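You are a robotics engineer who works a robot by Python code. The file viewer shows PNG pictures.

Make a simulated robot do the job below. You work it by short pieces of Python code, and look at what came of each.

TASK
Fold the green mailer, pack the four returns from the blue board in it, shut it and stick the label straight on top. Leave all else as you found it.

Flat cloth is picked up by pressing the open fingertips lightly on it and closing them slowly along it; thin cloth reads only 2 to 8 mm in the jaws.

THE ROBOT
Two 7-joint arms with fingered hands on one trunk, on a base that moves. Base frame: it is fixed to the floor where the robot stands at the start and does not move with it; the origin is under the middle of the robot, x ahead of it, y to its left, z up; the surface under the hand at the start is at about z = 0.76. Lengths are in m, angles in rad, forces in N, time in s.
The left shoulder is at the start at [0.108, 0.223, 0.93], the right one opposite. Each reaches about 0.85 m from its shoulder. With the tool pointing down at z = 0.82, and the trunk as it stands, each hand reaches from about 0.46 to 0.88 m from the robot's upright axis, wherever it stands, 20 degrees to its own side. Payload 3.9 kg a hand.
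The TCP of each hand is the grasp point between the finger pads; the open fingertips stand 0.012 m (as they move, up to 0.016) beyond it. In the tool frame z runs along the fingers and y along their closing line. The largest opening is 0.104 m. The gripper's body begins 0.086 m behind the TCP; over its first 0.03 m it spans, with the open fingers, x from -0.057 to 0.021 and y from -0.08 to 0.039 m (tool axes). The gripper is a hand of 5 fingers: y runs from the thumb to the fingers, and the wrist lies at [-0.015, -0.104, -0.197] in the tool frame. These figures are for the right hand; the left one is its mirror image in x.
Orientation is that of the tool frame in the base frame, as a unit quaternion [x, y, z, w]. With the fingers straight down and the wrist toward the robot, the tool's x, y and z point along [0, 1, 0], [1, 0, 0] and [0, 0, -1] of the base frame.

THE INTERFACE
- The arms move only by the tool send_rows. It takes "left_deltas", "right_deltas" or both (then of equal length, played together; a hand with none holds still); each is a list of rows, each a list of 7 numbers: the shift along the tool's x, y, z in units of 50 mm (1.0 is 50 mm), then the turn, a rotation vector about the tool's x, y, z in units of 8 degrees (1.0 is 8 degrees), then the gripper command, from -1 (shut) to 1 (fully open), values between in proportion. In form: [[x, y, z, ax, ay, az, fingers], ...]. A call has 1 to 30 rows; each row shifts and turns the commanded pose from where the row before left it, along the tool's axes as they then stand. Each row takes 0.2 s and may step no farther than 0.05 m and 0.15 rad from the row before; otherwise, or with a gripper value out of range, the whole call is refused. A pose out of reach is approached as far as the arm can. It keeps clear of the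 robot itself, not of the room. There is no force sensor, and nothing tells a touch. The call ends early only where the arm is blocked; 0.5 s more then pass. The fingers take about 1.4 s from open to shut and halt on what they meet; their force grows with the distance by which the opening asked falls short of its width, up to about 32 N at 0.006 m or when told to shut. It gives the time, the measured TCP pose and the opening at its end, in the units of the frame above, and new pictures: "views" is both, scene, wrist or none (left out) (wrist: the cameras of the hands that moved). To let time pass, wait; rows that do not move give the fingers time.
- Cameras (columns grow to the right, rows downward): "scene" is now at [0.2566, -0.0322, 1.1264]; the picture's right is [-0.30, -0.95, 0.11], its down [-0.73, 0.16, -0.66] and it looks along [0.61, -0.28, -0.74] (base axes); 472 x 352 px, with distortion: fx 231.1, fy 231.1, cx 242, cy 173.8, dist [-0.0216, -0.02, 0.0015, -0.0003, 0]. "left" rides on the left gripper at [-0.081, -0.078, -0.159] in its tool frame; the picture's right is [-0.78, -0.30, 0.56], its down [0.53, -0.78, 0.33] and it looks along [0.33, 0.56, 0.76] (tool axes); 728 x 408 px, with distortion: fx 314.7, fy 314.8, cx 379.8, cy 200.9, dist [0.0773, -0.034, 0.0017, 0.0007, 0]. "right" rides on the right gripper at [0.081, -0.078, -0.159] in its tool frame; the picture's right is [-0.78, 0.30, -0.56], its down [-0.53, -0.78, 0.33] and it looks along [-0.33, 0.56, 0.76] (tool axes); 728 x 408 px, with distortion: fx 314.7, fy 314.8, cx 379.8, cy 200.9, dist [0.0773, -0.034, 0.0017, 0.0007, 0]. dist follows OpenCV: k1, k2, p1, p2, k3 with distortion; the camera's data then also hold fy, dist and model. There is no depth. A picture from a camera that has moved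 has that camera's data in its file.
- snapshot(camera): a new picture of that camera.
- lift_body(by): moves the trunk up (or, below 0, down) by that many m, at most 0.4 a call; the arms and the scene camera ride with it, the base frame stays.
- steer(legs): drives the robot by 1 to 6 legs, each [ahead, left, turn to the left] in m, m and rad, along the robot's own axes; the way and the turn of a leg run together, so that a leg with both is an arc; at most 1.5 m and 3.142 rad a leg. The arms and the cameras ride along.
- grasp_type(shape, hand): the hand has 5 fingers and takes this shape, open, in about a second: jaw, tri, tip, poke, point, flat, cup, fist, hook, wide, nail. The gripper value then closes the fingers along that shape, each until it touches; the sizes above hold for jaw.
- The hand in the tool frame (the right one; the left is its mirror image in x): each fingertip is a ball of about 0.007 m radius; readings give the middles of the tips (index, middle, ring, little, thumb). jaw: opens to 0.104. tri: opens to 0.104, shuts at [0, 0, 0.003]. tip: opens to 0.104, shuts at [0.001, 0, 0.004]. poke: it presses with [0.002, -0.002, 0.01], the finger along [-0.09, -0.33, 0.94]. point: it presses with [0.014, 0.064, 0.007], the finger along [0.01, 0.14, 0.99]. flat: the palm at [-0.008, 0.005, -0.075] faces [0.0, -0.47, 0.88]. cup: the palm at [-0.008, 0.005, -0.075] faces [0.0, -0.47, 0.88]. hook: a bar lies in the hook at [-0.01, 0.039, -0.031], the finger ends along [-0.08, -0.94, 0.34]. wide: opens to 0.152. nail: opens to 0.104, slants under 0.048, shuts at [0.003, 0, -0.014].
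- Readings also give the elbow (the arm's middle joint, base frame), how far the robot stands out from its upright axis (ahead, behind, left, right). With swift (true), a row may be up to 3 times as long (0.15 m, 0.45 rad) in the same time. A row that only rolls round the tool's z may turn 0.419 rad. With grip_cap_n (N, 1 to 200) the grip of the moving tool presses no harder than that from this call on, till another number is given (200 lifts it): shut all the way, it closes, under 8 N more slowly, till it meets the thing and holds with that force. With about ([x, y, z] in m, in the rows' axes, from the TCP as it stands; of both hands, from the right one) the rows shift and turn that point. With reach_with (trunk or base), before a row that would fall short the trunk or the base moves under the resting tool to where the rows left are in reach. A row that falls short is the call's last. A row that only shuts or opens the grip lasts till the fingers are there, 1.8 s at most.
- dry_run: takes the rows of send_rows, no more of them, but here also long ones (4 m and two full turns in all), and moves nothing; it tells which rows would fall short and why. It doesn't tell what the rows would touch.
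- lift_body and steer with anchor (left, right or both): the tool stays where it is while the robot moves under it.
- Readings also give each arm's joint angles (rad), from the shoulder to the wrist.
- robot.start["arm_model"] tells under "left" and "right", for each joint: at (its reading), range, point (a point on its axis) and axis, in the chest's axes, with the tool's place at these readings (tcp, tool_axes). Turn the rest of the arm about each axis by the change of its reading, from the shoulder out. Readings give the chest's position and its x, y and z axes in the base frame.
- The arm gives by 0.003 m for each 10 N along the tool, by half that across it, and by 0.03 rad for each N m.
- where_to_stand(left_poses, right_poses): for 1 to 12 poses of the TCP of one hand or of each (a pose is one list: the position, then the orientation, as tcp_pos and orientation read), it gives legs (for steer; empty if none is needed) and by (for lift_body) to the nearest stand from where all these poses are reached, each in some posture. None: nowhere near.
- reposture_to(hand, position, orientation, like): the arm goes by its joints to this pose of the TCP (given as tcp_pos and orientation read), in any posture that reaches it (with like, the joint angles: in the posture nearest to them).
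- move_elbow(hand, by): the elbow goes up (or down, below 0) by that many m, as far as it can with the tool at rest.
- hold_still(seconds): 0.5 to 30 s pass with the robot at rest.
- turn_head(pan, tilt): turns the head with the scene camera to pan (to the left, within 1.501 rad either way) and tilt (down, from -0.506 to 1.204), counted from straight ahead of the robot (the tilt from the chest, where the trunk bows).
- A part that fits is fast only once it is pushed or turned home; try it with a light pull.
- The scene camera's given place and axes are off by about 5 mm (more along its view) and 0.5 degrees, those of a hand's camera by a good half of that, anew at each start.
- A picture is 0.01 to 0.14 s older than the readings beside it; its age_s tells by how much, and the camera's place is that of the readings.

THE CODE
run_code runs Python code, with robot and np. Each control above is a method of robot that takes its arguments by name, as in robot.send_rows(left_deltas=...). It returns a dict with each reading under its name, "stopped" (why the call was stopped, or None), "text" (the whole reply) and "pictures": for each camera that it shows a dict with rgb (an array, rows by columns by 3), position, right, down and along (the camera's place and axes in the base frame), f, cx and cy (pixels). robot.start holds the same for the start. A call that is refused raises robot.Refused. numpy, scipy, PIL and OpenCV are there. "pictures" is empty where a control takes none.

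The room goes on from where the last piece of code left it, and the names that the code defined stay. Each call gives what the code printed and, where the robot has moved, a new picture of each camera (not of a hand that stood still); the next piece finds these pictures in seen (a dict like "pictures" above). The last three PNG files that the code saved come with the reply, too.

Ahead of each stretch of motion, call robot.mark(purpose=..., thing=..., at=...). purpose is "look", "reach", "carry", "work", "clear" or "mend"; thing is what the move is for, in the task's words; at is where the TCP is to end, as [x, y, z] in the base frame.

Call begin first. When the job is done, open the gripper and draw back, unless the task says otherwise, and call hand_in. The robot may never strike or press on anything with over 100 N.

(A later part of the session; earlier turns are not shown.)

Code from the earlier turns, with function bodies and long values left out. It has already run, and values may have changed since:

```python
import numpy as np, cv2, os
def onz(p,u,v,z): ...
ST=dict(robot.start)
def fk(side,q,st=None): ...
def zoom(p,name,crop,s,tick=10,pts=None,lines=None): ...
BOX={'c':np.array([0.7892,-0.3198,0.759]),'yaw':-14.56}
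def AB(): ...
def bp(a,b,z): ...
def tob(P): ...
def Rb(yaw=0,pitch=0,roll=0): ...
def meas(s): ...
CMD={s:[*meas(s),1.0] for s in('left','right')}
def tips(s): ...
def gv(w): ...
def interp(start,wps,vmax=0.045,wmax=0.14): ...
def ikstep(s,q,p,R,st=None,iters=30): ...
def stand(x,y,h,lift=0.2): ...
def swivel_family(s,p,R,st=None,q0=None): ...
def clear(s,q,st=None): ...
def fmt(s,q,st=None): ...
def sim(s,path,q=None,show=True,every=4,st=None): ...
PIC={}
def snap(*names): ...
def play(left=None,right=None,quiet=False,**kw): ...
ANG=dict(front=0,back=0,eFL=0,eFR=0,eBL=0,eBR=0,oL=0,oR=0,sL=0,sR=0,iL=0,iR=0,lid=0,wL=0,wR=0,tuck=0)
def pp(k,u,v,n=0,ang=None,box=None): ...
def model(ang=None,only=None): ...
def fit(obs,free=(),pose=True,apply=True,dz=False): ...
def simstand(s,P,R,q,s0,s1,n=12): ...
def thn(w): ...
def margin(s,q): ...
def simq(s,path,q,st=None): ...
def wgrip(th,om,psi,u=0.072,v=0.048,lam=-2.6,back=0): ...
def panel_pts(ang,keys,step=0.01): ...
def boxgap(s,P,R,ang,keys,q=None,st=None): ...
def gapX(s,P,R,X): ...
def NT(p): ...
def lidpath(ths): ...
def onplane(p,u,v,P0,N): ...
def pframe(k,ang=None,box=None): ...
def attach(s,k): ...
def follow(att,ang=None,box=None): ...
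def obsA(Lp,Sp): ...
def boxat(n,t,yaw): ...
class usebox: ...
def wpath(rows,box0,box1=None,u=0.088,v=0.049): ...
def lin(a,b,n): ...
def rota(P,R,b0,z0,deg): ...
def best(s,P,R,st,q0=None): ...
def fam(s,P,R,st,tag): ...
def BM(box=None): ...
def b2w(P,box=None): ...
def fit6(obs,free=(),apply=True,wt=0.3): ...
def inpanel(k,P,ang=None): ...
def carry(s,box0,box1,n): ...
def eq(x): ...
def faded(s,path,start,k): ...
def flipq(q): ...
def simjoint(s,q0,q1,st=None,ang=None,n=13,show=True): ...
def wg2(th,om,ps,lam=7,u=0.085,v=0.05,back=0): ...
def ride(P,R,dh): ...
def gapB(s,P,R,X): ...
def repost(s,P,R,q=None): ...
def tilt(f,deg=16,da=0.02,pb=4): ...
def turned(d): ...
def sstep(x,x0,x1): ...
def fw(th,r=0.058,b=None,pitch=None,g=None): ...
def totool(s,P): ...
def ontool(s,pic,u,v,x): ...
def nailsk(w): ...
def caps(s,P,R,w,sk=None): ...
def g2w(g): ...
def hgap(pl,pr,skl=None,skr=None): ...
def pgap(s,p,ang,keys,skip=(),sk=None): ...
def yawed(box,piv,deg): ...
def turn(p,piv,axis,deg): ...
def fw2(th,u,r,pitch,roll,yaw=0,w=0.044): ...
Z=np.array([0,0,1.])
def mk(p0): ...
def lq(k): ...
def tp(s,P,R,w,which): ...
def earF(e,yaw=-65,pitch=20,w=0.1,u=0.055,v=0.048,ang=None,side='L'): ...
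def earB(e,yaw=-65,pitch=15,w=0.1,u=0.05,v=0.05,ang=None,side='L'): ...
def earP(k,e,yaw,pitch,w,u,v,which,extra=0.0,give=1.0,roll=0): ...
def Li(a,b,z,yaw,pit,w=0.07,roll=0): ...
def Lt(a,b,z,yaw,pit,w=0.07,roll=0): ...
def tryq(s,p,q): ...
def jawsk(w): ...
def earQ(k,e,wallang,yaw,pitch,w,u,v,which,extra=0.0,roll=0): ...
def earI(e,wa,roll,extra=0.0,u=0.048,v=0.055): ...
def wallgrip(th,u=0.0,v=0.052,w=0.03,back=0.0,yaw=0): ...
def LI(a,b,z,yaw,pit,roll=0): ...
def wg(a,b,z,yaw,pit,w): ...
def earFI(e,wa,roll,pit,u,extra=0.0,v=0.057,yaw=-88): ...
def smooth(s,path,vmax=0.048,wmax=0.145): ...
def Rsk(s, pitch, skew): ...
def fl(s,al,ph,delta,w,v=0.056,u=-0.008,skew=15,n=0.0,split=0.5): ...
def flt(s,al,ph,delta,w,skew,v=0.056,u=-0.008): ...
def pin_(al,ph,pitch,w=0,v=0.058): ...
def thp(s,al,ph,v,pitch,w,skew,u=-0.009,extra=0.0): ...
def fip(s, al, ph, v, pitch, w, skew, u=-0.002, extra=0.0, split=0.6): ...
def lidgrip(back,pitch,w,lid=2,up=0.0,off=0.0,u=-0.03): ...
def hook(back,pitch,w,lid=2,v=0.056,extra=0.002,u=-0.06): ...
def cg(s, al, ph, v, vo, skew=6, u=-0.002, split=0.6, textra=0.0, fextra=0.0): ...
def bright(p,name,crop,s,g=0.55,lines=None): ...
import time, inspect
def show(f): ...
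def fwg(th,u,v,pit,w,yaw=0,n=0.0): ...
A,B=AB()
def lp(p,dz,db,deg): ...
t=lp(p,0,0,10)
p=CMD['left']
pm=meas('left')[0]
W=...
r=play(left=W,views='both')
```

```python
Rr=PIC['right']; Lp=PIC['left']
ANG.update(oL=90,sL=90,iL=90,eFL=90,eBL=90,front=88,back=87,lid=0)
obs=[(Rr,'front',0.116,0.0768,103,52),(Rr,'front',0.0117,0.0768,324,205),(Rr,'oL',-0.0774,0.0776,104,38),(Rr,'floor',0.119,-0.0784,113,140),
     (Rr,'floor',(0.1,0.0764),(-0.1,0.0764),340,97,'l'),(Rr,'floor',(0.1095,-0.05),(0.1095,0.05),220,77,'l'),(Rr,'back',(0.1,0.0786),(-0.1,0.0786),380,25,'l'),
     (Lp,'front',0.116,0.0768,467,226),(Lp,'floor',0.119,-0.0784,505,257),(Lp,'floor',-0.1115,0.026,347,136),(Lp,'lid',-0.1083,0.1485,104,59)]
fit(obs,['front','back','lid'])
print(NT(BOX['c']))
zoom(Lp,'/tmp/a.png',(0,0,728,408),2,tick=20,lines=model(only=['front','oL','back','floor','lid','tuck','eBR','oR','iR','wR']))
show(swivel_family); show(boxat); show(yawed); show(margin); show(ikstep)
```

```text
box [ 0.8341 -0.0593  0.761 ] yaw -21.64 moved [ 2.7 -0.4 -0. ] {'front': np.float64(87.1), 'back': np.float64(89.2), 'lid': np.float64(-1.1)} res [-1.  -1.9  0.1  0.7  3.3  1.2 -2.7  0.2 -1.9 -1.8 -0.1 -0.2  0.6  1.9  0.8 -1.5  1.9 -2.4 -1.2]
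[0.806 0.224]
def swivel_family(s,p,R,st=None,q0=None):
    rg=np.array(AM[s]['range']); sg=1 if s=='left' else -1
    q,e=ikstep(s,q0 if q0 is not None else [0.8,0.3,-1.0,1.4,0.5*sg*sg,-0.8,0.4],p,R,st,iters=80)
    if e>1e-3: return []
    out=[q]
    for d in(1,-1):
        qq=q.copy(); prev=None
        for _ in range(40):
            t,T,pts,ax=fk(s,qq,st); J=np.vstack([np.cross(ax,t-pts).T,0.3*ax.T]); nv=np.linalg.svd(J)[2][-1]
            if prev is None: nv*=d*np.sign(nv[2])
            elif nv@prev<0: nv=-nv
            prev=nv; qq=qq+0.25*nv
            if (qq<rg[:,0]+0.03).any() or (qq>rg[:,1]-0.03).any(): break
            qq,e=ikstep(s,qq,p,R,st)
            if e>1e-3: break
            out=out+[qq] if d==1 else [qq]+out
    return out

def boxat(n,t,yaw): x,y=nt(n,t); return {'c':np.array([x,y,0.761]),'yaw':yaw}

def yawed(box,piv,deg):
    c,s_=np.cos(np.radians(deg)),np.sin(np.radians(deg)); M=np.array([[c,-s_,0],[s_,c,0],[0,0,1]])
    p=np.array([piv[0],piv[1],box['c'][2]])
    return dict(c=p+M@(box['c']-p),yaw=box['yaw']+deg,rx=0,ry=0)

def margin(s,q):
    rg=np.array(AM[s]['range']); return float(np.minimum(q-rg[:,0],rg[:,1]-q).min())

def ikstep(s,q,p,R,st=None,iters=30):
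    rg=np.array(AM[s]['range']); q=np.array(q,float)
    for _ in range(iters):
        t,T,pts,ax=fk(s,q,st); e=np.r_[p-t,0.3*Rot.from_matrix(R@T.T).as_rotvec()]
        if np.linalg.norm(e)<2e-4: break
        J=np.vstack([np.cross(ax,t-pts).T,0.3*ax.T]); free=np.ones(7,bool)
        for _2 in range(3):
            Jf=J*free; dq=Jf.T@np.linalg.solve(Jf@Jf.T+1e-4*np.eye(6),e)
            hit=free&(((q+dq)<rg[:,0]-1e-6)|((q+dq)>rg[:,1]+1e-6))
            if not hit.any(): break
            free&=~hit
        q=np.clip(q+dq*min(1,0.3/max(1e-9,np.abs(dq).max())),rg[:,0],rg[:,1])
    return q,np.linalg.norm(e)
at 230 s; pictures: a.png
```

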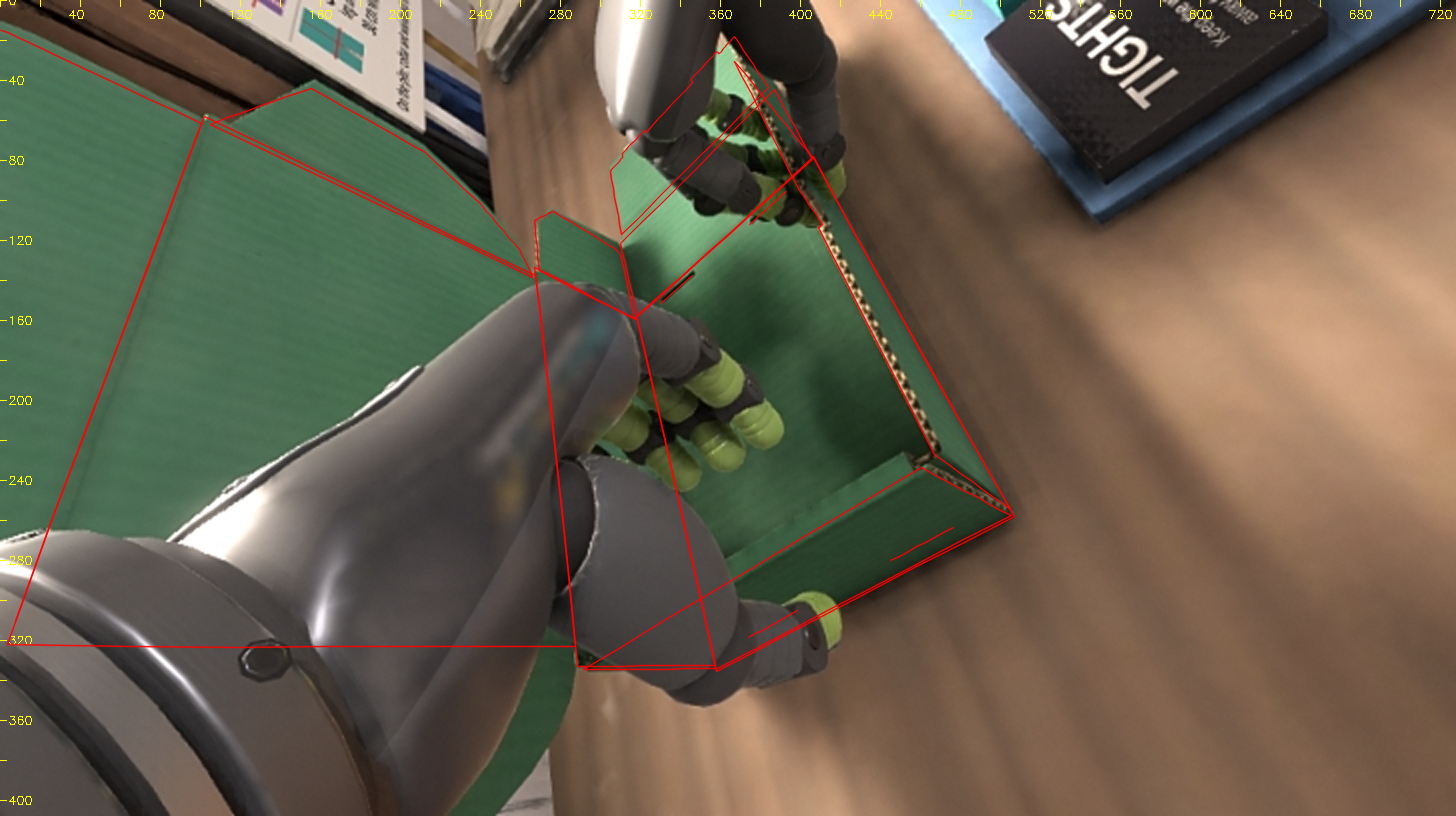

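```python
for y,p,r in [(0,0,20),(0,20,0),(30,0,0)]:
    print(y,p,r,np.round(BM().T@Rb(y,p,r)@np.array([0,0,-1]),2),np.round(BM().T@Rb(y,p,r)@np.array([0,1,0]),2))
ANG.update(eFR=0,eBR=0,wR=0,oR=0,sR=0,iR=0)
def ipr(P,R,w): return (P-R@np.array([0.006,w/2+0.007,0.003]),R,gv(w))
def eprobe(k,e,yaw,pit,roll,w,u=0.045,v=0.056,extra=0.0):
    a=dict(ANG); a[k]=e
    return ipr(pp(k,u,v,-0.009-extra,a),Rb(yaw,pit,roll),w),a
res=[]
for yaw in (0,15,30,45):
  for pit in (-10,0,15,30):
    for roll in (-35,-20,0,20,35):
      for w in (0.04,0.07):
        p,a=eprobe('eBR',0,yaw,pit,roll,w,v=0.06)
        g=pgap('right',p,a,['wR','eBR','oR','iR'],skip=('itip',),sk=jawsk)
        res.append((min(g['wR'][0],g['eBR'][0]+0.006,g['oR'][0],g['iR'][0]),yaw,pit,roll,w,g))
res.sort(key=lambda x:-x[0])
for r_ in res[:25]: print(r_)
```

```text
0 0 20 [-0.   -0.34  0.94] [1. 0. 0.]
0 20 0 [-0.34  0.    0.94] [0.94 0.   0.34]
30 0 0 [0. 0. 1.] [0.87 0.5  0.  ]
(0.017, 45, -10, 20, 0.04, {'wR': (0.02, 'p'), 'eBR': (0.011, 'i'), 'oR': (0.035, 'mtip'), 'iR': (0.039, 'mtip')})
(0.016, 45, 0, 35, 0.04, {'wR': (0.043, 'p'), 'eBR': (0.01, 'mtip'), 'oR': (0.031, 'mtip'), 'iR': (0.033, 'ttip')})
(0.016, 45, 0, 35, 0.07, {'wR': (0.044, 'i'), 'eBR': (0.01, 'i'), 'oR': (0.031, 'mtip'), 'iR': (0.033, 'ttip')})
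(0.015, 30, 0, 20, 0.04, {'wR': (0.018, 'p'), 'eBR': (0.009, 'mtip'), 'oR': (0.034, 'mtip'), 'iR': (0.035, 'ttip')})
(0.015, 45, -10, 20, 0.07, {'wR': (0.019, 'p'), 'eBR': (0.009, 'i'), 'oR': (0.035, 'mtip'), 'iR': (0.039, 'mtip')})
(0.015, 45, -10, 35, 0.04, {'wR': (0.043, 'p'), 'eBR': (0.009, 'mtip'), 'oR': (0.031, 'mtip'), 'iR': (0.034, 'rtip')})
(0.015, 45, -10, 35, 0.07, {'wR': (0.042, 'p'), 'eBR': (0.009, 'mtip'), 'oR': (0.031, 'mtip'), 'iR': (0.034, 'rtip')})
(0.015, 45, 0, 20, 0.04, {'wR': (0.019, 'p'), 'eBR': (0.009, 'i'), 'oR': (0.035, 'mtip'), 'iR': (0.035, 'ttip')})
(0.015, 45, 15, 35, 0.04, {'wR': (0.043, 'i'), 'eBR': (0.009, 'i'), 'oR': (0.026, 'ttip'), 'iR': (0.019, 'ttip')})
(0.014, 30, -10, 20, 0.04, {'wR': (0.019, 'p'), 'eBR': (0.008, 'mtip'), 'oR': (0.034, 'mtip'), 'iR': (0.037, 'mtip')})
(0.014, 30, -10, 20, 0.07, {'wR': (0.017, 'p'), 'eBR': (0.008, 'mtip'), 'oR': (0.034, 'mtip'), 'iR': (0.037, 'mtip')})
(0.014, 30, 15, 35, 0.04, {'wR': (0.044, 'i'), 'eBR': (0.008, 'i'), 'oR': (0.021, 'ttip'), 'iR': (0.019, 'ttip')})
(0.013000000000000001, 30, 0, 35, 0.04, {'wR': (0.041, 'p'), 'eBR': (0.007, 'mtip'), 'oR': (0.029, 'rtip'), 'iR': (0.031, 'rtip')})
(0.013000000000000001, 30, 0, 35, 0.07, {'wR': (0.044, 'p'), 'eBR': (0.007, 'mtip'), 'oR': (0.029, 'rtip'), 'iR': (0.031, 'rtip')})
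(0.013000000000000001, 45, 0, 20, 0.07, {'wR': (0.023, 'p'), 'eBR': (0.007, 'i'), 'oR': (0.035, 'mtip'), 'iR': (0.035, 'ttip')})
(0.012, 15, 15, 35, 0.04, {'wR': (0.045, 'i'), 'eBR': (0.006, 'i'), 'oR': (0.019, 'ttip'), 'iR': (0.02, 'ttip')})
(0.012, 30, -10, 35, 0.04, {'wR': (0.042, 'p'), 'eBR': (0.006, 'mtip'), 'oR': (0.028, 'rtip'), 'iR': (0.029, 'rtip')})
(0.012, 30, -10, 35, 0.07, {'wR': (0.041, 'p'), 'eBR': (0.006, 'mtip'), 'oR': (0.028, 'rtip'), 'iR': (0.029, 'rtip')})
(0.012, 30, 0, 20, 0.07, {'wR': (0.022, 'p'), 'eBR': (0.006, 'i'), 'oR': (0.034, 'mtip'), 'iR': (0.035, 'ttip')})
(0.012, 45, 15, 20, 0.04, {'wR': (0.028, 'p'), 'eBR': (0.006, 'i'), 'oR': (0.027, 'ttip'), 'iR': (0.02, 'ttip')})
(0.011, 15, 0, 20, 0.04, {'wR': (0.016, 'p'), 'eBR': (0.005, 'mtip'), 'oR': (0.033, 'mtip'), 'iR': (0.034, 'rtip')})
(0.011, 15, 0, 20, 0.07, {'wR': (0.02, 'p'), 'eBR': (0.005, 'mtip'), 'oR': (0.033, 'mtip'), 'iR': (0.034, 'rtip')})
(0.011, 30, 15, 20, 0.04, {'wR': (0.026, 'p'), 'eBR': (0.005, 'i'), 'oR': (0.023, 'ttip'), 'iR': (0.02, 'ttip')})
(0.011, 30, 15, 35, 0.07, {'wR': (0.046, 'i'), 'eBR': (0.005, 'i'), 'oR': (0.024, 'ttip'), 'iR': (0.011, 'ttip')})
(0.011, 45, 15, 35, 0.07, {'wR': (0.045, 'i'), 'eBR': (0.007, 'i'), 'oR': (0.032, 'mtip'), 'iR': (0.011, 'ttip')})
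at 230 s; pictures: none, as the robot has not moved
```

```python
def keyposes():
    K={}
    K['b0']=eprobe('eBR',0,25,5,22,0.03,v=0.06)[0]
    K['b170']=eprobe('eBR',170,0,28,0,0.03)[0]
    K['f0']=eprobe('eFR',0,0,22,0,0.06)[0]
    K['f170']=eprobe('eFR',170,0,0,0,0.03)[0]
    K['k1']=(bp(-0.03,-0.275,0.035),Rsk('right',48,20),0)
    K['k2']=(bp(-0.0,-0.20,0.12),Rsk('right',15,10),0)
    K['k3']=cg('right',90,45,0.05,0.05)[0]
    K['k4']=cg('right',90,90,0.045,0.05)[0]
    K['k5']=cg('right',90,180,0.05,0.031)[0]
    return K
t0=time.time()
x0,y0,h0=ST['robot x, y, heading']
for tt,byaw in ((0.224,-21),(0.335,-20),(0.325,-5)):
  with usebox(boxat(0.805,tt,byaw)):
    K=keyposes()
  for lf in (0.15,0.28):
    for h in (-0.56,-0.25):
        st=stand(x0,y0,h,lf); out=[]
        for k,p in K.items():
            b=best('right',p[0],p[1],st); out.append(max([x[0] for x in b]) if b else -9)
        print(tt,byaw,lf,h,dict(zip(K,np.round(out,2).tolist())))
print(time.time()-t0)
```

```text
0.224 -21 0.15 -0.56 {'b0': 0.3, 'b170': 0.36, 'f0': 0.05, 'f170': 0.43, 'k1': -0.23, 'k2': 0.21, 'k3': 0.02, 'k4': 0.32, 'k5': 0.38}
0.224 -21 0.15 -0.25 {'b0': 0.24, 'b170': 0.38, 'f0': -9.0, 'f170': 0.45, 'k1': -0.22, 'k2': 0.21, 'k3': 0.03, 'k4': 0.19, 'k5': 0.35}
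0.224 -21 0.28 -0.56 {'b0': -9.0, 'b170': 0.34, 'f0': 0.05, 'f170': 0.44, 'k1': -9.0, 'k2': 0.33, 'k3': -9.0, 'k4': -9.0, 'k5': 0.34}
0.224 -21 0.28 -0.25 {'b0': 0.43, 'b170': 0.38, 'f0': 0.05, 'f170': 0.45, 'k1': 0.11, 'k2': 0.3, 'k3': 0.25, 'k4': 0.24, 'k5': 0.51}
0.335 -20 0.15 -0.56 {'b0': 0.34, 'b170': 0.16, 'f0': 0.04, 'f170': 0.2, 'k1': -0.23, 'k2': 0.3, 'k3': 0.24, 'k4': 0.32, 'k5': 0.3}
0.335 -20 0.15 -0.25 {'b0': 0.34, 'b170': 0.38, 'f0': 0.04, 'f170': 0.49, 'k1': 0.02, 'k2': 0.31, 'k3': 0.2, 'k4': 0.32, 'k5': 0.51}
0.335 -20 0.28 -0.56 {'b0': -9.0, 'b170': -9.0, 'f0': 0.04, 'f170': 0.17, 'k1': -9.0, 'k2': 0.44, 'k3': -9.0, 'k4': -9.0, 'k5': -9.0}
0.335 -20 0.28 -0.25 {'b0': 0.47, 'b170': 0.36, 'f0': 0.04, 'f170': 0.49, 'k1': 0.2, 'k2': 0.45, 'k3': -9.0, 'k4': 0.33, 'k5': 0.51}
0.325 -5 0.15 -0.56 {'b0': -9.0, 'b170': 0.26, 'f0': 0.2, 'f170': 0.36, 'k1': -9.0, 'k2': 0.34, 'k3': -9.0, 'k4': -9.0, 'k5': 0.12}
0.325 -5 0.15 -0.25 {'b0': 0.42, 'b170': 0.38, 'f0': 0.2, 'f170': 0.56, 'k1': 0.07, 'k2': 0.35, 'k3': 0.25, 'k4': 0.2, 'k5': 0.51}
0.325 -5 0.28 -0.56 {'b0': -9.0, 'b170': 0.0, 'f0': 0.2, 'f170': 0.3, 'k1': -9.0, 'k2': -9.0, 'k3': -9.0, 'k4': -9.0, 'k5': -9.0}
0.325 -5 0.28 -0.25 {'b0': -9.0, 'b170': 0.38, 'f0': 0.2, 'f170': 0.58, 'k1': -9.0, 'k2': -9.0, 'k3': -9.0, 'k4': -9.0, 'k5': 0.35}
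11.386053800582886
at 230 s; pictures: none, as the robot has not moved
```

```python
t_,T_,pts_,ax_=fk('right',ST['right_joint angles'])
print(np.round(pts_,3)); print('upper',np.linalg.norm(pts_[3]-pts_[1]),'fore',np.linalg.norm(pts_[5]-pts_[3]))
SEEDR=[ST['right_joint angles'],[1.3,0.3,-1.2,0.9,0.9,-1.6,0.3],[1.0,0.3,-1.0,0.9,0.9,-1.0,0.0],[1.3,-0.1,-1.6,1.16,-2.6,0.88,-1.85]]
SEEDL=[ST['left_joint angles'],[0.4,0.75,0.12,1.13,-1.05,0.72,1.1]]
def score(s,q,st):
    c=clear(s,q,st); return min(margin(s,q),(c[0]-0.06)*5,(c[1]-0.03)*5,(c[3]-0.03)*5)
def best2(s,P,R,st):
    for qq in (SEEDR if s=='right' else SEEDL):
        f=swivel_family(s,P,R,st,qq)
        if f:
            sc=[score(s,q,st) for q in f]; i=int(np.argmax(sc)); return sc[i],f[i]
    return -9,None
def keyposes():
    K={}
    K['b0']=eprobe('eBR',0,25,5,22,0.03,v=0.06)[0]
    K['b170']=eprobe('eBR',170,0,28,0,0.03)[0]
    K['f0']=eprobe('eFR',0,0,10,0,0.06)[0]
    K['k1']=(bp(-0.03,-0.275,0.035),Rsk('right',45,15),0)
    K['k3']=cg('right',90,45,0.05,0.05)[0]
    K['k4']=cg('right',90,90,0.045,0.05)[0]
    return K
for nn,tt,byaw in ((0.805,0.224,-21),(0.79,0.28,-20),(0.79,0.335,-20)):
  with usebox(boxat(nn,tt,byaw)):
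    K=keyposes(); KL={'Lw':wg(-0.01,0.115,0.05,-90,0,0),'Lpin':wg(-0.01,0.04,0.008,-90,0,0)}
  for lf in (0.15,0.21,0.27):
    for h in (-0.35,-0.15,0.05):
        st=stand(x0,y0,h,lf)
        o={k:round(best2('right',p[0],p[1],st)[0],2) for k,p in K.items()}; o.update({k:round(best2('left',p[0],p[1],st)[0],2) for k,p in KL.items()})
        print(nn,tt,lf,h,'MIN',min(o.values()),o)
```

```text
[[ 0.249 -0.082  1.107]
 [ 0.212 -0.141  1.107]
 [ 0.295 -0.194  1.101]
 [ 0.498 -0.301  1.082]
 [ 0.553 -0.223  1.057]
 [ 0.632 -0.039  1.009]
 [ 0.665 -0.05   0.967]]
upper 0.3281378474861161 fore 0.30303227790301496
0.805 0.224 0.15 -0.35 MIN 0.13 {'b0': 0.34, 'b170': 0.42, 'f0': 0.17, 'k1': 0.13, 'k3': 0.2, 'k4': 0.24, 'Lw': 0.63, 'Lpin': 0.42}
0.805 0.224 0.15 -0.15 MIN -9 {'b0': 0.24, 'b170': 0.39, 'f0': -9, 'k1': 0.1, 'k3': 0.12, 'k4': 0.21, 'Lw': 0.63, 'Lpin': 0.42}
0.805 0.224 0.15 0.05 MIN -9 {'b0': 0.31, 'b170': 0.43, 'f0': -9, 'k1': 0.06, 'k3': 0.09, 'k4': 0.15, 'Lw': 0.42, 'Lpin': 0.28}
0.805 0.224 0.21 -0.35 MIN 0.13 {'b0': 0.4, 'b170': 0.42, 'f0': 0.24, 'k1': 0.13, 'k3': 0.31, 'k4': 0.44, 'Lw': 0.63, 'Lpin': 0.42}
0.805 0.224 0.21 -0.15 MIN 0.15 {'b0': 0.38, 'b170': 0.43, 'f0': 0.24, 'k1': 0.15, 'k3': 0.31, 'k4': 0.4, 'Lw': 0.63, 'Lpin': 0.42}
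0.805 0.224 0.21 0.05 MIN -9 {'b0': 0.37, 'b170': 0.43, 'f0': -9, 'k1': 0.1, 'k3': 0.31, 'k4': 0.34, 'Lw': -9, 'Lpin': -9}
0.805 0.224 0.27 -0.35 MIN -9 {'b0': 0.42, 'b170': 0.43, 'f0': 0.24, 'k1': 0.05, 'k3': -9, 'k4': 0.45, 'Lw': 0.63, 'Lpin': 0.42}
0.805 0.224 0.27 -0.15 MIN -9 {'b0': 0.4, 'b170': 0.43, 'f0': 0.24, 'k1': 0.11, 'k3': 0.31, 'k4': 0.46, 'Lw': -9, 'Lpin': -9}
0.805 0.224 0.27 0.05 MIN -9 {'b0': 0.46, 'b170': 0.43, 'f0': 0.24, 'k1': 0.13, 'k3': 0.3, 'k4': 0.43, 'Lw': -9, 'Lpin': -9}
0.79 0.28 0.15 -0.35 MIN 0.11 {'b0': 0.32, 'b170': 0.43, 'f0': 0.19, 'k1': 0.11, 'k3': 0.19, 'k4': 0.24, 'Lw': 0.63, 'Lpin': 0.42}
0.79 0.28 0.15 -0.15 MIN -9 {'b0': 0.25, 'b170': 0.43, 'f0': -9, 'k1': 0.05, 'k3': 0.12, 'k4': 0.24, 'Lw': 0.63, 'Lpin': 0.42}
0.79 0.28 0.15 0.05 MIN -9 {'b0': 0.22, 'b170': 0.37, 'f0': -9, 'k1': 0.02, 'k3': 0.17, 'k4': 0.18, 'Lw': 0.57, 'Lpin': 0.42}
0.79 0.28 0.21 -0.35 MIN 0.19 {'b0': 0.43, 'b170': 0.43, 'f0': 0.19, 'k1': 0.23, 'k3': 0.31, 'k4': 0.37, 'Lw': 0.63, 'Lpin': 0.42}
0.79 0.28 0.21 -0.15 MIN 0.19 {'b0': 0.2, 'b170': 0.43, 'f0': 0.19, 'k1': 0.22, 'k3': 0.31, 'k4': 0.35, 'Lw': 0.63, 'Lpin': 0.42}
0.79 0.28 0.21 0.05 MIN -9 {'b0': 0.38, 'b170': 0.43, 'f0': 0.16, 'k1': 0.24, 'k3': 0.31, 'k4': 0.34, 'Lw': -9, 'Lpin': -9}
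0.79 0.28 0.27 -0.35 MIN 0.19 {'b0': 0.44, 'b170': 0.43, 'f0': 0.19, 'k1': 0.24, 'k3': 0.2, 'k4': 0.46, 'Lw': 0.63, 'Lpin': 0.42}
0.79 0.28 0.27 -0.15 MIN 0.19 {'b0': 0.39, 'b170': 0.43, 'f0': 0.19, 'k1': 0.21, 'k3': 0.31, 'k4': 0.46, 'Lw': 0.41, 'Lpin': 0.22}
0.79 0.28 0.27 0.05 MIN -9 {'b0': 0.5, 'b170': 0.43, 'f0': 0.19, 'k1': 0.22, 'k3': 0.3, 'k4': 0.43, 'Lw': -9, 'Lpin': -9}
0.79 0.335 0.15 -0.35 MIN 0.1 {'b0': 0.34, 'b170': 0.41, 'f0': 0.18, 'k1': 0.1, 'k3': 0.23, 'k4': 0.31, 'Lw': 0.63, 'Lpin': 0.42}
0.79 0.335 0.15 -0.15 MIN 0.04 {'b0': 0.3, 'b170': 0.43, 'f0': 0.18, 'k1': 0.04, 'k3': 0.21, 'k4': 0.3, 'Lw': 0.63, 'Lpin': 0.42}
0.79 0.335 0.15 0.05 MIN -9 {'b0': 0.29, 'b170': 0.39, 'f0': -9, 'k1': 0.03, 'k3': 0.24, 'k4': 0.28, 'Lw': 0.59, 'Lpin': 0.42}
0.79 0.335 0.21 -0.35 MIN 0.18 {'b0': 0.41, 'b170': 0.36, 'f0': 0.18, 'k1': 0.28, 'k3': 0.31, 'k4': 0.37, 'Lw': 0.63, 'Lpin': 0.42}
0.79 0.335 0.21 -0.15 MIN 0.18 {'b0': 0.39, 'b170': 0.43, 'f0': 0.18, 'k1': 0.28, 'k3': 0.3, 'k4': 0.36, 'Lw': 0.63, 'Lpin': 0.42}
0.79 0.335 0.21 0.05 MIN -9 {'b0': 0.44, 'b170': 0.43, 'f0': 0.18, 'k1': 0.28, 'k3': 0.3, 'k4': 0.4, 'Lw': -9, 'Lpin': -9}
0.79 0.335 0.27 -0.35 MIN -9 {'b0': 0.45, 'b170': 0.28, 'f0': 0.18, 'k1': 0.28, 'k3': -9, 'k4': 0.45, 'Lw': 0.63, 'Lpin': 0.42}
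0.79 0.335 0.27 -0.15 MIN -9 {'b0': 0.31, 'b170': 0.43, 'f0': 0.18, 'k1': 0.28, 'k3': 0.31, 'k4': 0.43, 'Lw': -9, 'Lpin': -9}
0.79 0.335 0.27 0.05 MIN -9 {'b0': 0.52, 'b170': 0.43, 'f0': 0.18, 'k1': 0.28, 'k3': 0.3, 'k4': 0.52, 'Lw': -9, 'Lpin': -9}
at 230 s; pictures: none, as the robot has not moved
```

```python
s0=(x0,y0,h0,0.15); s1=(x0,y0,h0,0.22); s2=(x0,y0,-0.30,0.22)
qr=np.array(ST['right_joint angles']); ql=np.array(ST['left_joint angles'])
pr=meas('right'); pl=meas('left')
qr1=simstand('right',pr[0],pr[1],qr,s0,s1); qr2=simstand('right',pr[0],pr[1],qr1,s1,s2)
ql1=simstand('left',pl[0],pl[1],ql,s0,s1); ql2=simstand('left',pl[0],pl[1],ql1,s1,s2)
st2=stand(*s2)
def backear_path():
    W=[]
    P0,a=eprobe('eBR',0,25,5,22,0.03,v=0.06)
    A,B=AB()
    W+=[(P0[0]-0.12*A-0.03*B+0.09*Z,Rb(12,8,14),gv(0.03)),(P0[0]-0.04*A-0.04*B+0.055*Z,P0[1],gv(0.03)),(P0[0]+0.008*A-0.035*B+0.02*Z,P0[1],gv(0.03)),(P0[0]+0.008*A,P0[1],gv(0.03))]
    S=[]
    for e,y,p,r,v in ((0,25,5,22,0.06),(18,25,6,22,0.059),(36,24,8,20,0.058),(54,22,10,18,0.057),(72,18,12,16,0.056),(90,12,15,14,0.056),(108,8,19,10,0.056),(126,4,23,6,0.056),(144,0,26,3,0.056),(160,0,28,0,0.056),(172,0,28,0,0.056)):
        S.append(eprobe('eBR',e,y,p,r,0.03,v=v))
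    return W,S
NB=boxat(0.80,0.305,-20)
with usebox(NB):
    W,S=backear_path(); PINL=wg(-0.012,0.047,0.015,-90,0,0.04)
    start=wg(-0.08,-0.035,0.11,0,3,0.03)
    path=interp(start,W+[s[0] for s in S])
    q,_=ikstep('right',qr2,start[0],start[1],st2)
    q=sim('right',path,q=q,st=st2,every=3)
    for p,a in S: print(a['eBR'],pgap('right',p,a,['wR','eBR','lid','back','front','eFR','oR','floor'],skip=('itip',),sk=jawsk),hgap(PINL,p,jawsk,jawsk))
    for p in path[:len(path)-len(S)]: print(pgap('right',p,ANG,['wR','eBR','lid','front','eFR'],sk=jawsk))
    print(pgap('left',PINL,ANG,['iL','lid','wL','front'],sk=jawsk))
```

```text
right stand change: min clear [0.123 0.135 0.455 0.158] err 0.0002 [ 1.41 -0.02 -1.94  1.54  0.63 -1.18  1.68] elbow [ 0.48  -0.277  1.117] card/printer/sign/table [0.159 0.135 0.493 0.158]
right stand change: min clear [0.158 0.135 0.436 0.158] err 0.0002 [ 1.43  0.24 -1.96  1.74  0.6  -1.3   1.85] elbow [ 0.533 -0.3    1.124] card/printer/sign/table [0.166 0.135 0.436 0.158]
left stand change: min clear [0.637 0.335 0.654 0.202] err 0.0002 [ 0.76  0.95 -0.76  1.55 -1.5   1.23  2.07] elbow [0.693 0.391 1.042] card/printer/sign/table [0.645 0.335 0.654 0.202]
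left stand change: min clear [0.645 0.335 0.654 0.202] err 0.0002 [ 0.98  0.56 -0.9   1.26 -1.59  1.36  1.96] elbow [0.659 0.359 1.028] card/printer/sign/table [0.645 0.335 0.654 0.202]
2 [ 1.54  0.5  -1.89  1.94  0.6  -1.11  1.75] elbow [ 0.488 -0.371  1.161] card/printer/sign/table [0.147 0.185 0.438 0.224] err 0.0000
5 [ 1.58  0.78 -1.97  1.85  0.71 -0.57  1.45] elbow [ 0.417 -0.429  1.173] card/printer/sign/table [0.124 0.219 0.38  0.216] err 0.0002
8 [ 1.5   0.61 -2.    1.3   1.94 -0.29  0.16] elbow [ 0.462 -0.395  1.15 ] card/printer/sign/table [0.121 0.275 0.3   0.172] err 0.0000
11 [ 1.39  0.47 -1.94  1.12  1.98 -0.29  0.09] elbow [ 0.49  -0.36   1.116] card/printer/sign/table [0.11  0.252 0.313 0.135] err 0.0000
14 [ 1.71  0.32 -2.54  1.48  2.76  0.29 -0.26] elbow [ 0.521 -0.329  1.202] card/printer/sign/table [0.193 0.197 0.385 0.134] err 0.0001
17 [ 1.57  0.25 -2.54  1.55  2.76  0.79 -0.29] elbow [ 0.533 -0.31   1.16 ] card/printer/sign/table [0.18  0.112 0.43  0.098] err 0.0785
20 [ 0.55 -0.05 -0.9   1.32  2.54  1.07 -1.99] elbow [ 0.426 -0.171  0.907] card/printer/sign/table [0.205 0.067 0.53  0.117] err 0.0000
21 [ 0.58 -0.07 -0.9   1.26  2.55  1.05 -1.98] elbow [ 0.435 -0.167  0.912] card/printer/sign/table [0.212 0.072 0.529 0.117] err 0.0000
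right rows 22 min clear [0.103 0.066 0.283 0.098] max err 0.0785
0 {'wR': (0.021, 'p'), 'eBR': (0.008, 'mtip'), 'lid': (0.065, 'i'), 'back': (0.055, 'i'), 'front': (0.145, 'ttip'), 'eFR': (0.117, 't'), 'oR': (0.031, 'ttip'), 'floor': (0.072, 'mtip')} (0.177, 'l', 'itip')
18 {'wR': (0.019, 'p'), 'eBR': (0.009, 'i'), 'lid': (0.062, 'i'), 'back': (0.052, 'i'), 'front': (0.129, 'ttip'), 'eFR': (0.098, 't'), 'oR': (0.028, 'rtip'), 'floor': (0.07, 'mtip')} (0.172, 'l', 'itip')
36 {'wR': (0.021, 'i'), 'eBR': (0.008, 'i'), 'lid': (0.057, 'i'), 'back': (0.049, 'i'), 'front': (0.111, 'ttip'), 'eFR': (0.078, 't'), 'oR': (0.028, 'rtip'), 'floor': (0.065, 'mtip')} (0.162, 'l', 'itip')
54 {'wR': (0.028, 'i'), 'eBR': (0.006, 'i'), 'lid': (0.053, 'i'), 'back': (0.046, 'i'), 'front': (0.091, 't'), 'eFR': (0.058, 't'), 'oR': (0.028, 'ttip'), 'floor': (0.056, 'mtip')} (0.149, 'r', 'itip')
72 {'wR': (0.034, 'i'), 'eBR': (0.005, 'i'), 'lid': (0.048, 'i'), 'back': (0.043, 'i'), 'front': (0.069, 't'), 'eFR': (0.04, 't'), 'oR': (0.027, 'ttip'), 'floor': (0.045, 'ttip')} (0.133, 'r', 'itip')
90 {'wR': (0.039, 'm'), 'eBR': (0.003, 'i'), 'lid': (0.046, 'i'), 'back': (0.043, 'i'), 'front': (0.043, 't'), 'eFR': (0.026, 't'), 'oR': (0.025, 'ttip'), 'floor': (0.03, 'ttip')} (0.116, 'r', 'itip')
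108 {'wR': (0.041, 'm'), 'eBR': (0.002, 'i'), 'lid': (0.045, 'm'), 'back': (0.042, 'm'), 'front': (0.024, 't'), 'eFR': (0.02, 't'), 'oR': (0.022, 'ttip'), 'floor': (0.022, 'ttip')} (0.099, 'r', 'itip')
126 {'wR': (0.04, 'm'), 'eBR': (0.001, 'i'), 'lid': (0.04, 'm'), 'back': (0.039, 'm'), 'front': (0.019, 't'), 'eFR': (0.02, 't'), 'oR': (0.025, 'ttip'), 'floor': (0.019, 'ttip')} (0.082, 'r', 'itip')
144 {'wR': (0.034, 'r'), 'eBR': (0.001, 'i'), 'lid': (0.033, 'm'), 'back': (0.031, 'mtip'), 'front': (0.024, 't'), 'eFR': (0.028, 'w'), 'oR': (0.036, 'ttip'), 'floor': (0.017, 'ttip')} (0.069, 'l', 'i')
160 {'wR': (0.024, 'r'), 'eBR': (0.001, 'i'), 'lid': (0.022, 'm'), 'back': (0.018, 'mtip'), 'front': (0.023, 'w'), 'eFR': (0.031, 'w'), 'oR': (0.043, 'rtip'), 'floor': (0.016, 'ttip')} (0.058, 'i', 't')
172 {'wR': (0.015, 'r'), 'eBR': (0.001, 'i'), 'lid': (0.011, 'm'), 'back': (0.008, 'mtip'), 'front': (0.025, 'w'), 'eFR': (0.035, 'w'), 'oR': (0.045, 'rtip'), 'floor': (0.016, 'ttip')} (0.054, 'i', 't')
{'wR': (0.11, 'r'), 'eBR': (0.127, 'r'), 'lid': (0.11, 'r'), 'front': (0.027, 'ttip'), 'eFR': (0.043, 'rtip')}
{'wR': (0.103, 'l'), 'eBR': (0.121, 'rtip'), 'lid': (0.105, 'm'), 'front': (0.03, 'ttip'), 'eFR': (0.031, 'ttip')}
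{'wR': (0.096, 'r'), 'eBR': (0.116, 'rtip'), 'lid': (0.106, 'i'), 'front': (0.044, 'ttip'), 'eFR': (0.035, 'ttip')}
{'wR': (0.094, 'm'), 'eBR': (0.116, 'mtip'), 'lid': (0.117, 'i'), 'front': (0.076, 'ttip'), 'eFR': (0.046, 'ttip')}
{'wR': (0.099, 'i'), 'eBR': (0.123, 'mtip'), 'lid': (0.138, 'i'), 'front': (0.112, 'ttip'), 'eFR': (0.071, 'ttip')}
{'wR': (0.075, 'i'), 'eBR': (0.097, 'mtip'), 'lid': (0.122, 'i'), 'front': (0.117, 'ttip'), 'eFR': (0.073, 'ttip')}
{'wR': (0.054, 'i'), 'eBR': (0.072, 'mtip'), 'lid': (0.11, 'i'), 'front': (0.129, 'ttip'), 'eFR': (0.084, 'ttip')}
{'wR': (0.041, 'i'), 'eBR': (0.051, 'itip'), 'lid': (0.103, 'itip'), 'front': (0.146, 'ttip'), 'eFR': (0.103, 'ttip')}
{'wR': (0.04, 'i'), 'eBR': (0.028, 'itip'), 'lid': (0.096, 'itip'), 'front': (0.158, 'ttip'), 'eFR': (0.118, 'ttip')}
{'wR': (0.052, 'i'), 'eBR': (0.021, 'itip'), 'lid': (0.095, 'itip'), 'front': (0.174, 'ttip'), 'eFR': (0.136, 't')}
{'wR': (0.024, 'p'), 'eBR': (0.008, 'itip'), 'lid': (0.067, 'itip'), 'front': (0.152, 'ttip'), 'eFR': (0.124, 't')}
{'iL': (0.01, 't'), 'lid': (0.033, 'p'), 'wL': (0.019, 'w'), 'front': (0.052, 'p')}
at 230 s; pictures: none, as the robot has not moved
```

```python
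def simx(s,path,q,st):
    mc=np.ones(4)*9; me=0; m6=9; mj=0; mm=9
    for p in path:
        q2,e=ikstep(s,q,p[0],p[1],st); mj=max(mj,np.abs(q2-q).max()); q=q2
        mc=np.minimum(mc,clear(s,q,st)); me=max(me,e); m6=min(m6,abs(q[5])); mm=min(mm,margin(s,q))
    return q,'card %.3f prn %.3f tab %.3f err %.3f |q6| %.2f jump %.2f marg %.2f q %s'%(mc[0],mc[1],mc[3],me,m6,mj,mm,np.round(q,2))
def backear_path(y0=0,p0=0,r0=22,w=0.03,pe=24,ye=-5):
    P0,a=eprobe('eBR',0,y0,p0,r0,w,v=0.06)
    A,B=AB()
    W=[(P0[0]-0.11*A-0.01*B+0.085*Z,Rb(y0/2,p0,r0*0.6),gv(w)),(P0[0]-0.04*A-0.035*B+0.055*Z,P0[1],gv(w)),(P0[0]+0.008*A-0.03*B+0.02*Z,P0[1],gv(w)),(P0[0]+0.008*A,P0[1],gv(w))]
    S=[]
    for e in (0,18,36,54,72,90,108,126,144,160,172):
        k=e/172
        S.append(eprobe('eBR',e,y0+(ye-y0)*k,p0+(pe-p0)*np.clip((e-60)/100,0,1),r0*(1-np.clip((e-30)/110,0,1)),w,v=0.06-0.004*min(1,e/70)))
    return W,S
for lf,h in ((0.22,-0.30),(0.18,-0.35),(0.15,-0.35)):
  stx=stand(x0,y0,h,lf)
  qa=simstand('right',pr[0],pr[1],qr,s0,(x0,y0,h,lf))
  with usebox(NB):
    start=wg(-0.08,-0.035,0.11,0,3,0.03); q0_,_=ikstep('right',qa,start[0],start[1],stx)
    for y_,p_ in ((-15,-5),(0,-5),(0,-15),(15,-15)):
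        W,S=backear_path(y_,p_)
        path=interp(start,W+[s[0] for s in S])
        g=[pgap('right',p,a,['wR','eBR'],skip=('itip','mtip'),sk=jawsk) for p,a in S[:4]]
        print(lf,h,y_,p_,simx('right',path,q0_,stx)[1],'wing',min(x['wR'][0] for x in g),'ear',min(x['eBR'][0] for x in g))
```

```text
right stand change: min clear [0.123 0.135 0.436 0.158] err 0.0001 [ 1.43  0.24 -1.96  1.74  0.6  -1.3   1.84] elbow [ 0.533 -0.3    1.124] card/printer/sign/table [0.166 0.135 0.436 0.158]
0.22 -0.3 -15 -5 card 0.098 prn 0.148 tab 0.124 err 0.000 |q6| 0.80 jump 0.15 marg 0.38 q [ 1.3  -0.02 -1.99  1.22  0.27 -1.27  1.95] wing 0.017 ear 0.008
0.22 -0.3 0 -5 card 0.099 prn 0.146 tab 0.124 err 0.000 |q6| 0.61 jump 0.16 marg 0.39 q [ 1.27 -0.01 -1.94  1.22  0.24 -1.28  1.92] wing 0.018 ear 0.009
0.22 -0.3 0 -15 card 0.107 prn 0.148 tab 0.124 err 0.000 |q6| 0.77 jump 0.21 marg 0.37 q [ 1.31 -0.03 -2.    1.22  0.28 -1.27  1.96] wing 0.008 ear 0.011
0.22 -0.3 15 -15 card 0.109 prn 0.147 tab 0.124 err 0.000 |q6| 0.75 jump 0.31 marg 0.37 q [ 1.31 -0.03 -2.    1.22  0.28 -1.27  1.97] wing 0.002 ear 0.01
right stand change: min clear [0.123 0.135 0.425 0.158] err 0.0001 [ 1.55  0.22 -1.89  1.83  0.66 -1.38  1.81] elbow [ 0.538 -0.312  1.099] card/printer/sign/table [0.146 0.135 0.425 0.158]
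0.18 -0.35 -15 -5 card 0.067 prn 0.145 tab 0.124 err 0.000 |q6| 0.92 jump 0.14 marg 0.37 q [ 1.43 -0.03 -1.94  1.34  0.31 -1.35  1.9 ] wing 0.017 ear 0.008
0.18 -0.35 0 -5 card 0.063 prn 0.143 tab 0.124 err 0.000 |q6| 0.74 jump 0.16 marg 0.38 q [ 1.4  -0.02 -1.9   1.34  0.28 -1.36  1.87] wing 0.018 ear 0.009
0.18 -0.35 0 -15 card 0.072 prn 0.144 tab 0.124 err 0.000 |q6| 0.89 jump 0.19 marg 0.37 q [ 1.42 -0.03 -1.93  1.34  0.31 -1.35  1.9 ] wing 0.008 ear 0.011
0.18 -0.35 15 -15 card 0.076 prn 0.143 tab 0.124 err 0.000 |q6| 0.87 jump 0.27 marg 0.37 q [ 1.42 -0.03 -1.92  1.34  0.3  -1.36  1.89] wing 0.002 ear 0.01
right stand change: min clear [0.123 0.135 0.41  0.158] err 0.0001 [ 1.63  0.24 -1.83  1.91  0.71 -1.46  1.8 ] elbow [ 0.549 -0.321  1.081] card/printer/sign/table [0.134 0.135 0.41  0.158]
0.15 -0.35 -15 -5 card 0.050 prn 0.144 tab 0.124 err 0.000 |q6| 1.02 jump 0.15 marg 0.40 q [ 1.52 -0.   -1.9   1.46  0.35 -1.43  1.88] wing 0.017 ear 0.008
0.15 -0.35 0 -5 card 0.044 prn 0.141 tab 0.124 err 0.000 |q6| 0.84 jump 0.16 marg 0.41 q [ 1.49  0.01 -1.86  1.46  0.31 -1.45  1.85] wing 0.018 ear 0.009
0.15 -0.35 0 -15 card 0.052 prn 0.142 tab 0.124 err 0.000 |q6| 0.98 jump 0.18 marg 0.40 q [ 1.52  0.   -1.88  1.46  0.34 -1.44  1.87] wing 0.008 ear 0.011
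0.15 -0.35 15 -15 card 0.055 prn 0.141 tab 0.124 err 0.000 |q6| 0.96 jump 0.24 marg 0.41 q [ 1.5   0.   -1.87  1.46  0.32 -1.44  1.86] wing 0.002 ear 0.01
at 230 s; pictures: none, as the robot has not moved
```

```python
def raise_q(s,p,q,st,by):
    f=swivel_family(s,p[0],p[1],st,q); z0=fk(s,q,st)[2][3][2]
    i=int(np.argmin([abs(fk(s,x,st)[2][3][2]-z0-by)+0.01*np.abs(x-q).max() for x in f])); return f[i]
def frontear_path(w=0.05):
    S=[]
    for e,p in ((0,12),(18,12),(36,11),(54,10),(72,8),(90,6),(108,4),(126,2),(144,0),(160,0),(172,0)):
        S.append(eprobe('eFR',e,-5,p,0,w,u=0.05,v=0.056))
    return S
def flap_keys():
    Wk=[(bp(-0.03,-0.30,0.10),Rsk('right',30,15),0),(bp(-0.03,-0.275,0.035),Rsk('right',45,15),0),(bp(-0.02,-0.25,0.09),Rsk('right',30,12),0),(bp(-0.0,-0.19,0.13),Rsk('right',20,10),0),(bp(-0.0,-0.14,0.13),Rsk('right',30,10),0)]
    Wk+=[cg('right',90,ph,v,vo)[0] for ph,v,vo in ((45,0.05,0.06),(70,0.045,0.055),(90,0.045,0.05),(135,0.046,0.044),(180,0.05,0.031))]
    return Wk
for lf,h in ((0.24,-0.28),(0.24,-0.2),(0.21,-0.25)):
  stx=stand(x0,y0,h,lf)
  qa=simstand('right',pr[0],pr[1],qr,s0,(x0,y0,h,lf))
  with usebox(NB):
    start=wg(-0.08,-0.035,0.11,0,3,0.03); q0_,_=ikstep('right',qa,start[0],start[1],stx)
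    for by in (0,0.04):
        q=raise_q('right',start,q0_,stx,by)
        W,S=backear_path(-8,-5); path=interp(start,W+[s[0] for s in S]); q,t=simx('right',path,q,stx); print(lf,h,by,'back ',t)
        F=frontear_path(); p1=path[-1]
        path=interp(p1,[wg(-0.03,-0.14,0.12,-5,12,0.05),(F[0][0][0]+0.05*Z,F[0][0][1],0)]+[f[0] for f in F]); q,t=simx('right',path,q,stx); print('     front',t)
        p1=path[-1]; path=interp(p1,[wg(-0.06,-0.08,0.13,0,0,0.03),wg(-0.04,-0.2,0.13,45,10,0.03)]+flap_keys()); q,t=simx('right',path,q,stx); print('     flap ',t)
    for nm,p in (('pin',wg(-0.012,0.047,0.01,-90,0,0.04)),('wall',wg(-0.01,0.115,0.045,-90,8,0))):
        q,e=ikstep('left',ql,p[0],p[1],stx); print('   L',nm,round(e,4),fmt('left',q,stx))
```

```text
right stand change: min clear [0.123 0.135 0.441 0.158] err 0.0001 [ 1.38  0.25 -1.98  1.7   0.56 -1.27  1.86] elbow [ 0.532 -0.295  1.135] card/printer/sign/table [0.175 0.135 0.441 0.158]
0.24 -0.28 0 back  card 0.112 prn 0.148 tab 0.124 err 0.000 |q6| 0.65 jump 0.16 marg 0.38 q [ 1.23 -0.02 -1.98  1.15  0.23 -1.23  1.96]
     front card 0.120 prn 0.074 tab 0.144 err 0.000 |q6| 1.32 jump 0.24 marg 0.39 q [ 1.3   0.1  -1.87  1.59  0.64 -1.42  1.88]
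     flap  card 0.033 prn 0.178 tab 0.086 err 0.000 |q6| 0.05 jump 0.24 marg 0.02 q [ 1.63  0.04 -2.55  1.08 -0.13  0.45  1.68]
0.24 -0.28 0.04 back  card 0.144 prn 0.153 tab 0.124 err 0.000 |q6| 0.56 jump 0.16 marg 0.33 q [ 1.31 -0.07 -2.13  1.15  0.35 -1.21  2.06]
     front card 0.164 prn 0.074 tab 0.144 err 0.000 |q6| 1.27 jump 0.24 marg 0.38 q [ 1.42  0.05 -2.01  1.59  0.75 -1.33  1.99]
     flap  card 0.013 prn 0.178 tab 0.086 err 0.000 |q6| 0.04 jump 0.24 marg 0.08 q [ 1.6   0.07 -2.48  1.08 -0.28  0.46  1.77]
   L pin 0.0 [ 0.96  0.35 -0.93  0.75 -1.58  1.31  1.63] elbow [0.65  0.302 1.032] card/printer/sign/table [0.677 0.337 0.662 0.116]
   L wall 0.0002 [ 1.01  0.43 -0.85  0.6  -1.43  1.47  1.42] elbow [0.659 0.327 1.052] card/printer/sign/table [0.706 0.407 0.739 0.145]
right stand change: min clear [0.123 0.135 0.424 0.158] err 0.0001 [ 1.38  0.33 -1.99  1.76  0.55 -1.3   1.91] elbow [ 0.549 -0.3    1.137] card/printer/sign/table [0.182 0.135 0.424 0.158]
0.24 -0.2 0 back  card 0.117 prn 0.150 tab 0.124 err 0.000 |q6| 0.67 jump 0.15 marg 0.47 q [ 1.24  0.07 -1.98  1.23  0.24 -1.29  2.  ]
     front card 0.129 prn 0.074 tab 0.144 err 0.000 |q6| 1.36 jump 0.23 marg 0.34 q [ 1.31  0.18 -1.87  1.65  0.64 -1.45  1.93]
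     flap  card 0.037 prn 0.178 tab 0.086 err 0.000 |q6| 0.09 jump 0.28 marg 0.07 q [ 1.63  0.18 -2.49  1.19 -0.32  0.39  1.81]
0.24 -0.2 0.04 back  card 0.149 prn 0.154 tab 0.124 err 0.000 |q6| 0.58 jump 0.15 marg 0.43 q [ 1.33  0.03 -2.13  1.23  0.34 -1.26  2.1 ]
     front card 0.171 prn 0.074 tab 0.144 err 0.000 |q6| 1.31 jump 0.23 marg 0.38 q [ 1.42  0.14 -2.01  1.65  0.74 -1.37  2.04]
     flap  card 0.017 prn 0.178 tab 0.086 err 0.000 |q6| 0.08 jump 0.28 marg 0.01 q [ 1.66  0.15 -2.55  1.19 -0.16  0.38  1.7 ]
   L pin 0.0 [ 1.03  0.2  -0.96  0.55 -1.59  1.33  1.53] elbow [0.641 0.277 1.045] card/printer/sign/table [0.677 0.337 0.662 0.116]
   L wall 0.0001 [ 1.15  0.22 -0.89  0.23 -1.46  1.5   1.25] elbow [0.658 0.28  1.081] card/printer/sign/table [0.696 0.407 0.739 0.145]
right stand change: min clear [0.123 0.135 0.42  0.158] err 0.0001 [ 1.46  0.3  -1.95  1.82  0.6  -1.35  1.87] elbow [ 0.547 -0.308  1.119] card/printer/sign/table [0.165 0.135 0.42  0.158]
0.21 -0.25 0 back  card 0.093 prn 0.148 tab 0.124 err 0.000 |q6| 0.75 jump 0.15 marg 0.46 q [ 1.33  0.05 -1.95  1.31  0.26 -1.34  1.95]
     front card 0.114 prn 0.074 tab 0.144 err 0.000 |q6| 1.41 jump 0.21 marg 0.30 q [ 1.38  0.15 -1.82  1.7   0.68 -1.51  1.9 ]
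     flap  card 0.042 prn 0.178 tab 0.086 err 0.000 |q6| 0.12 jump 0.33 marg 0.00 q [ 1.78  0.1  -2.57  1.25 -0.14  0.39  1.72]
0.21 -0.25 0.04 back  card 0.125 prn 0.153 tab 0.124 err 0.000 |q6| 0.66 jump 0.15 marg 0.41 q [ 1.42  0.01 -2.09  1.31  0.37 -1.3   2.06]
     front card 0.156 prn 0.074 tab 0.144 err 0.000 |q6| 1.35 jump 0.21 marg 0.34 q [ 1.5   0.11 -1.96  1.7   0.78 -1.42  2.01]
     flap  card 0.033 prn 0.178 tab 0.086 err 0.000 |q6| 0.09 jump 0.27 marg 0.04 q [ 1.76  0.12 -2.52  1.25 -0.25  0.4   1.8 ]
   L pin 0.0 [ 1.    0.38 -0.93  0.89 -1.59  1.35  1.73] elbow [0.655 0.319 1.004] card/printer/sign/table [0.677 0.337 0.662 0.116]
   L wall 0.0 [ 1.05  0.47 -0.85  0.76 -1.43  1.49  1.54] elbow [0.66  0.346 1.023] card/printer/sign/table [0.699 0.407 0.739 0.145]
at 230 s; pictures: none, as the robot has not moved
```

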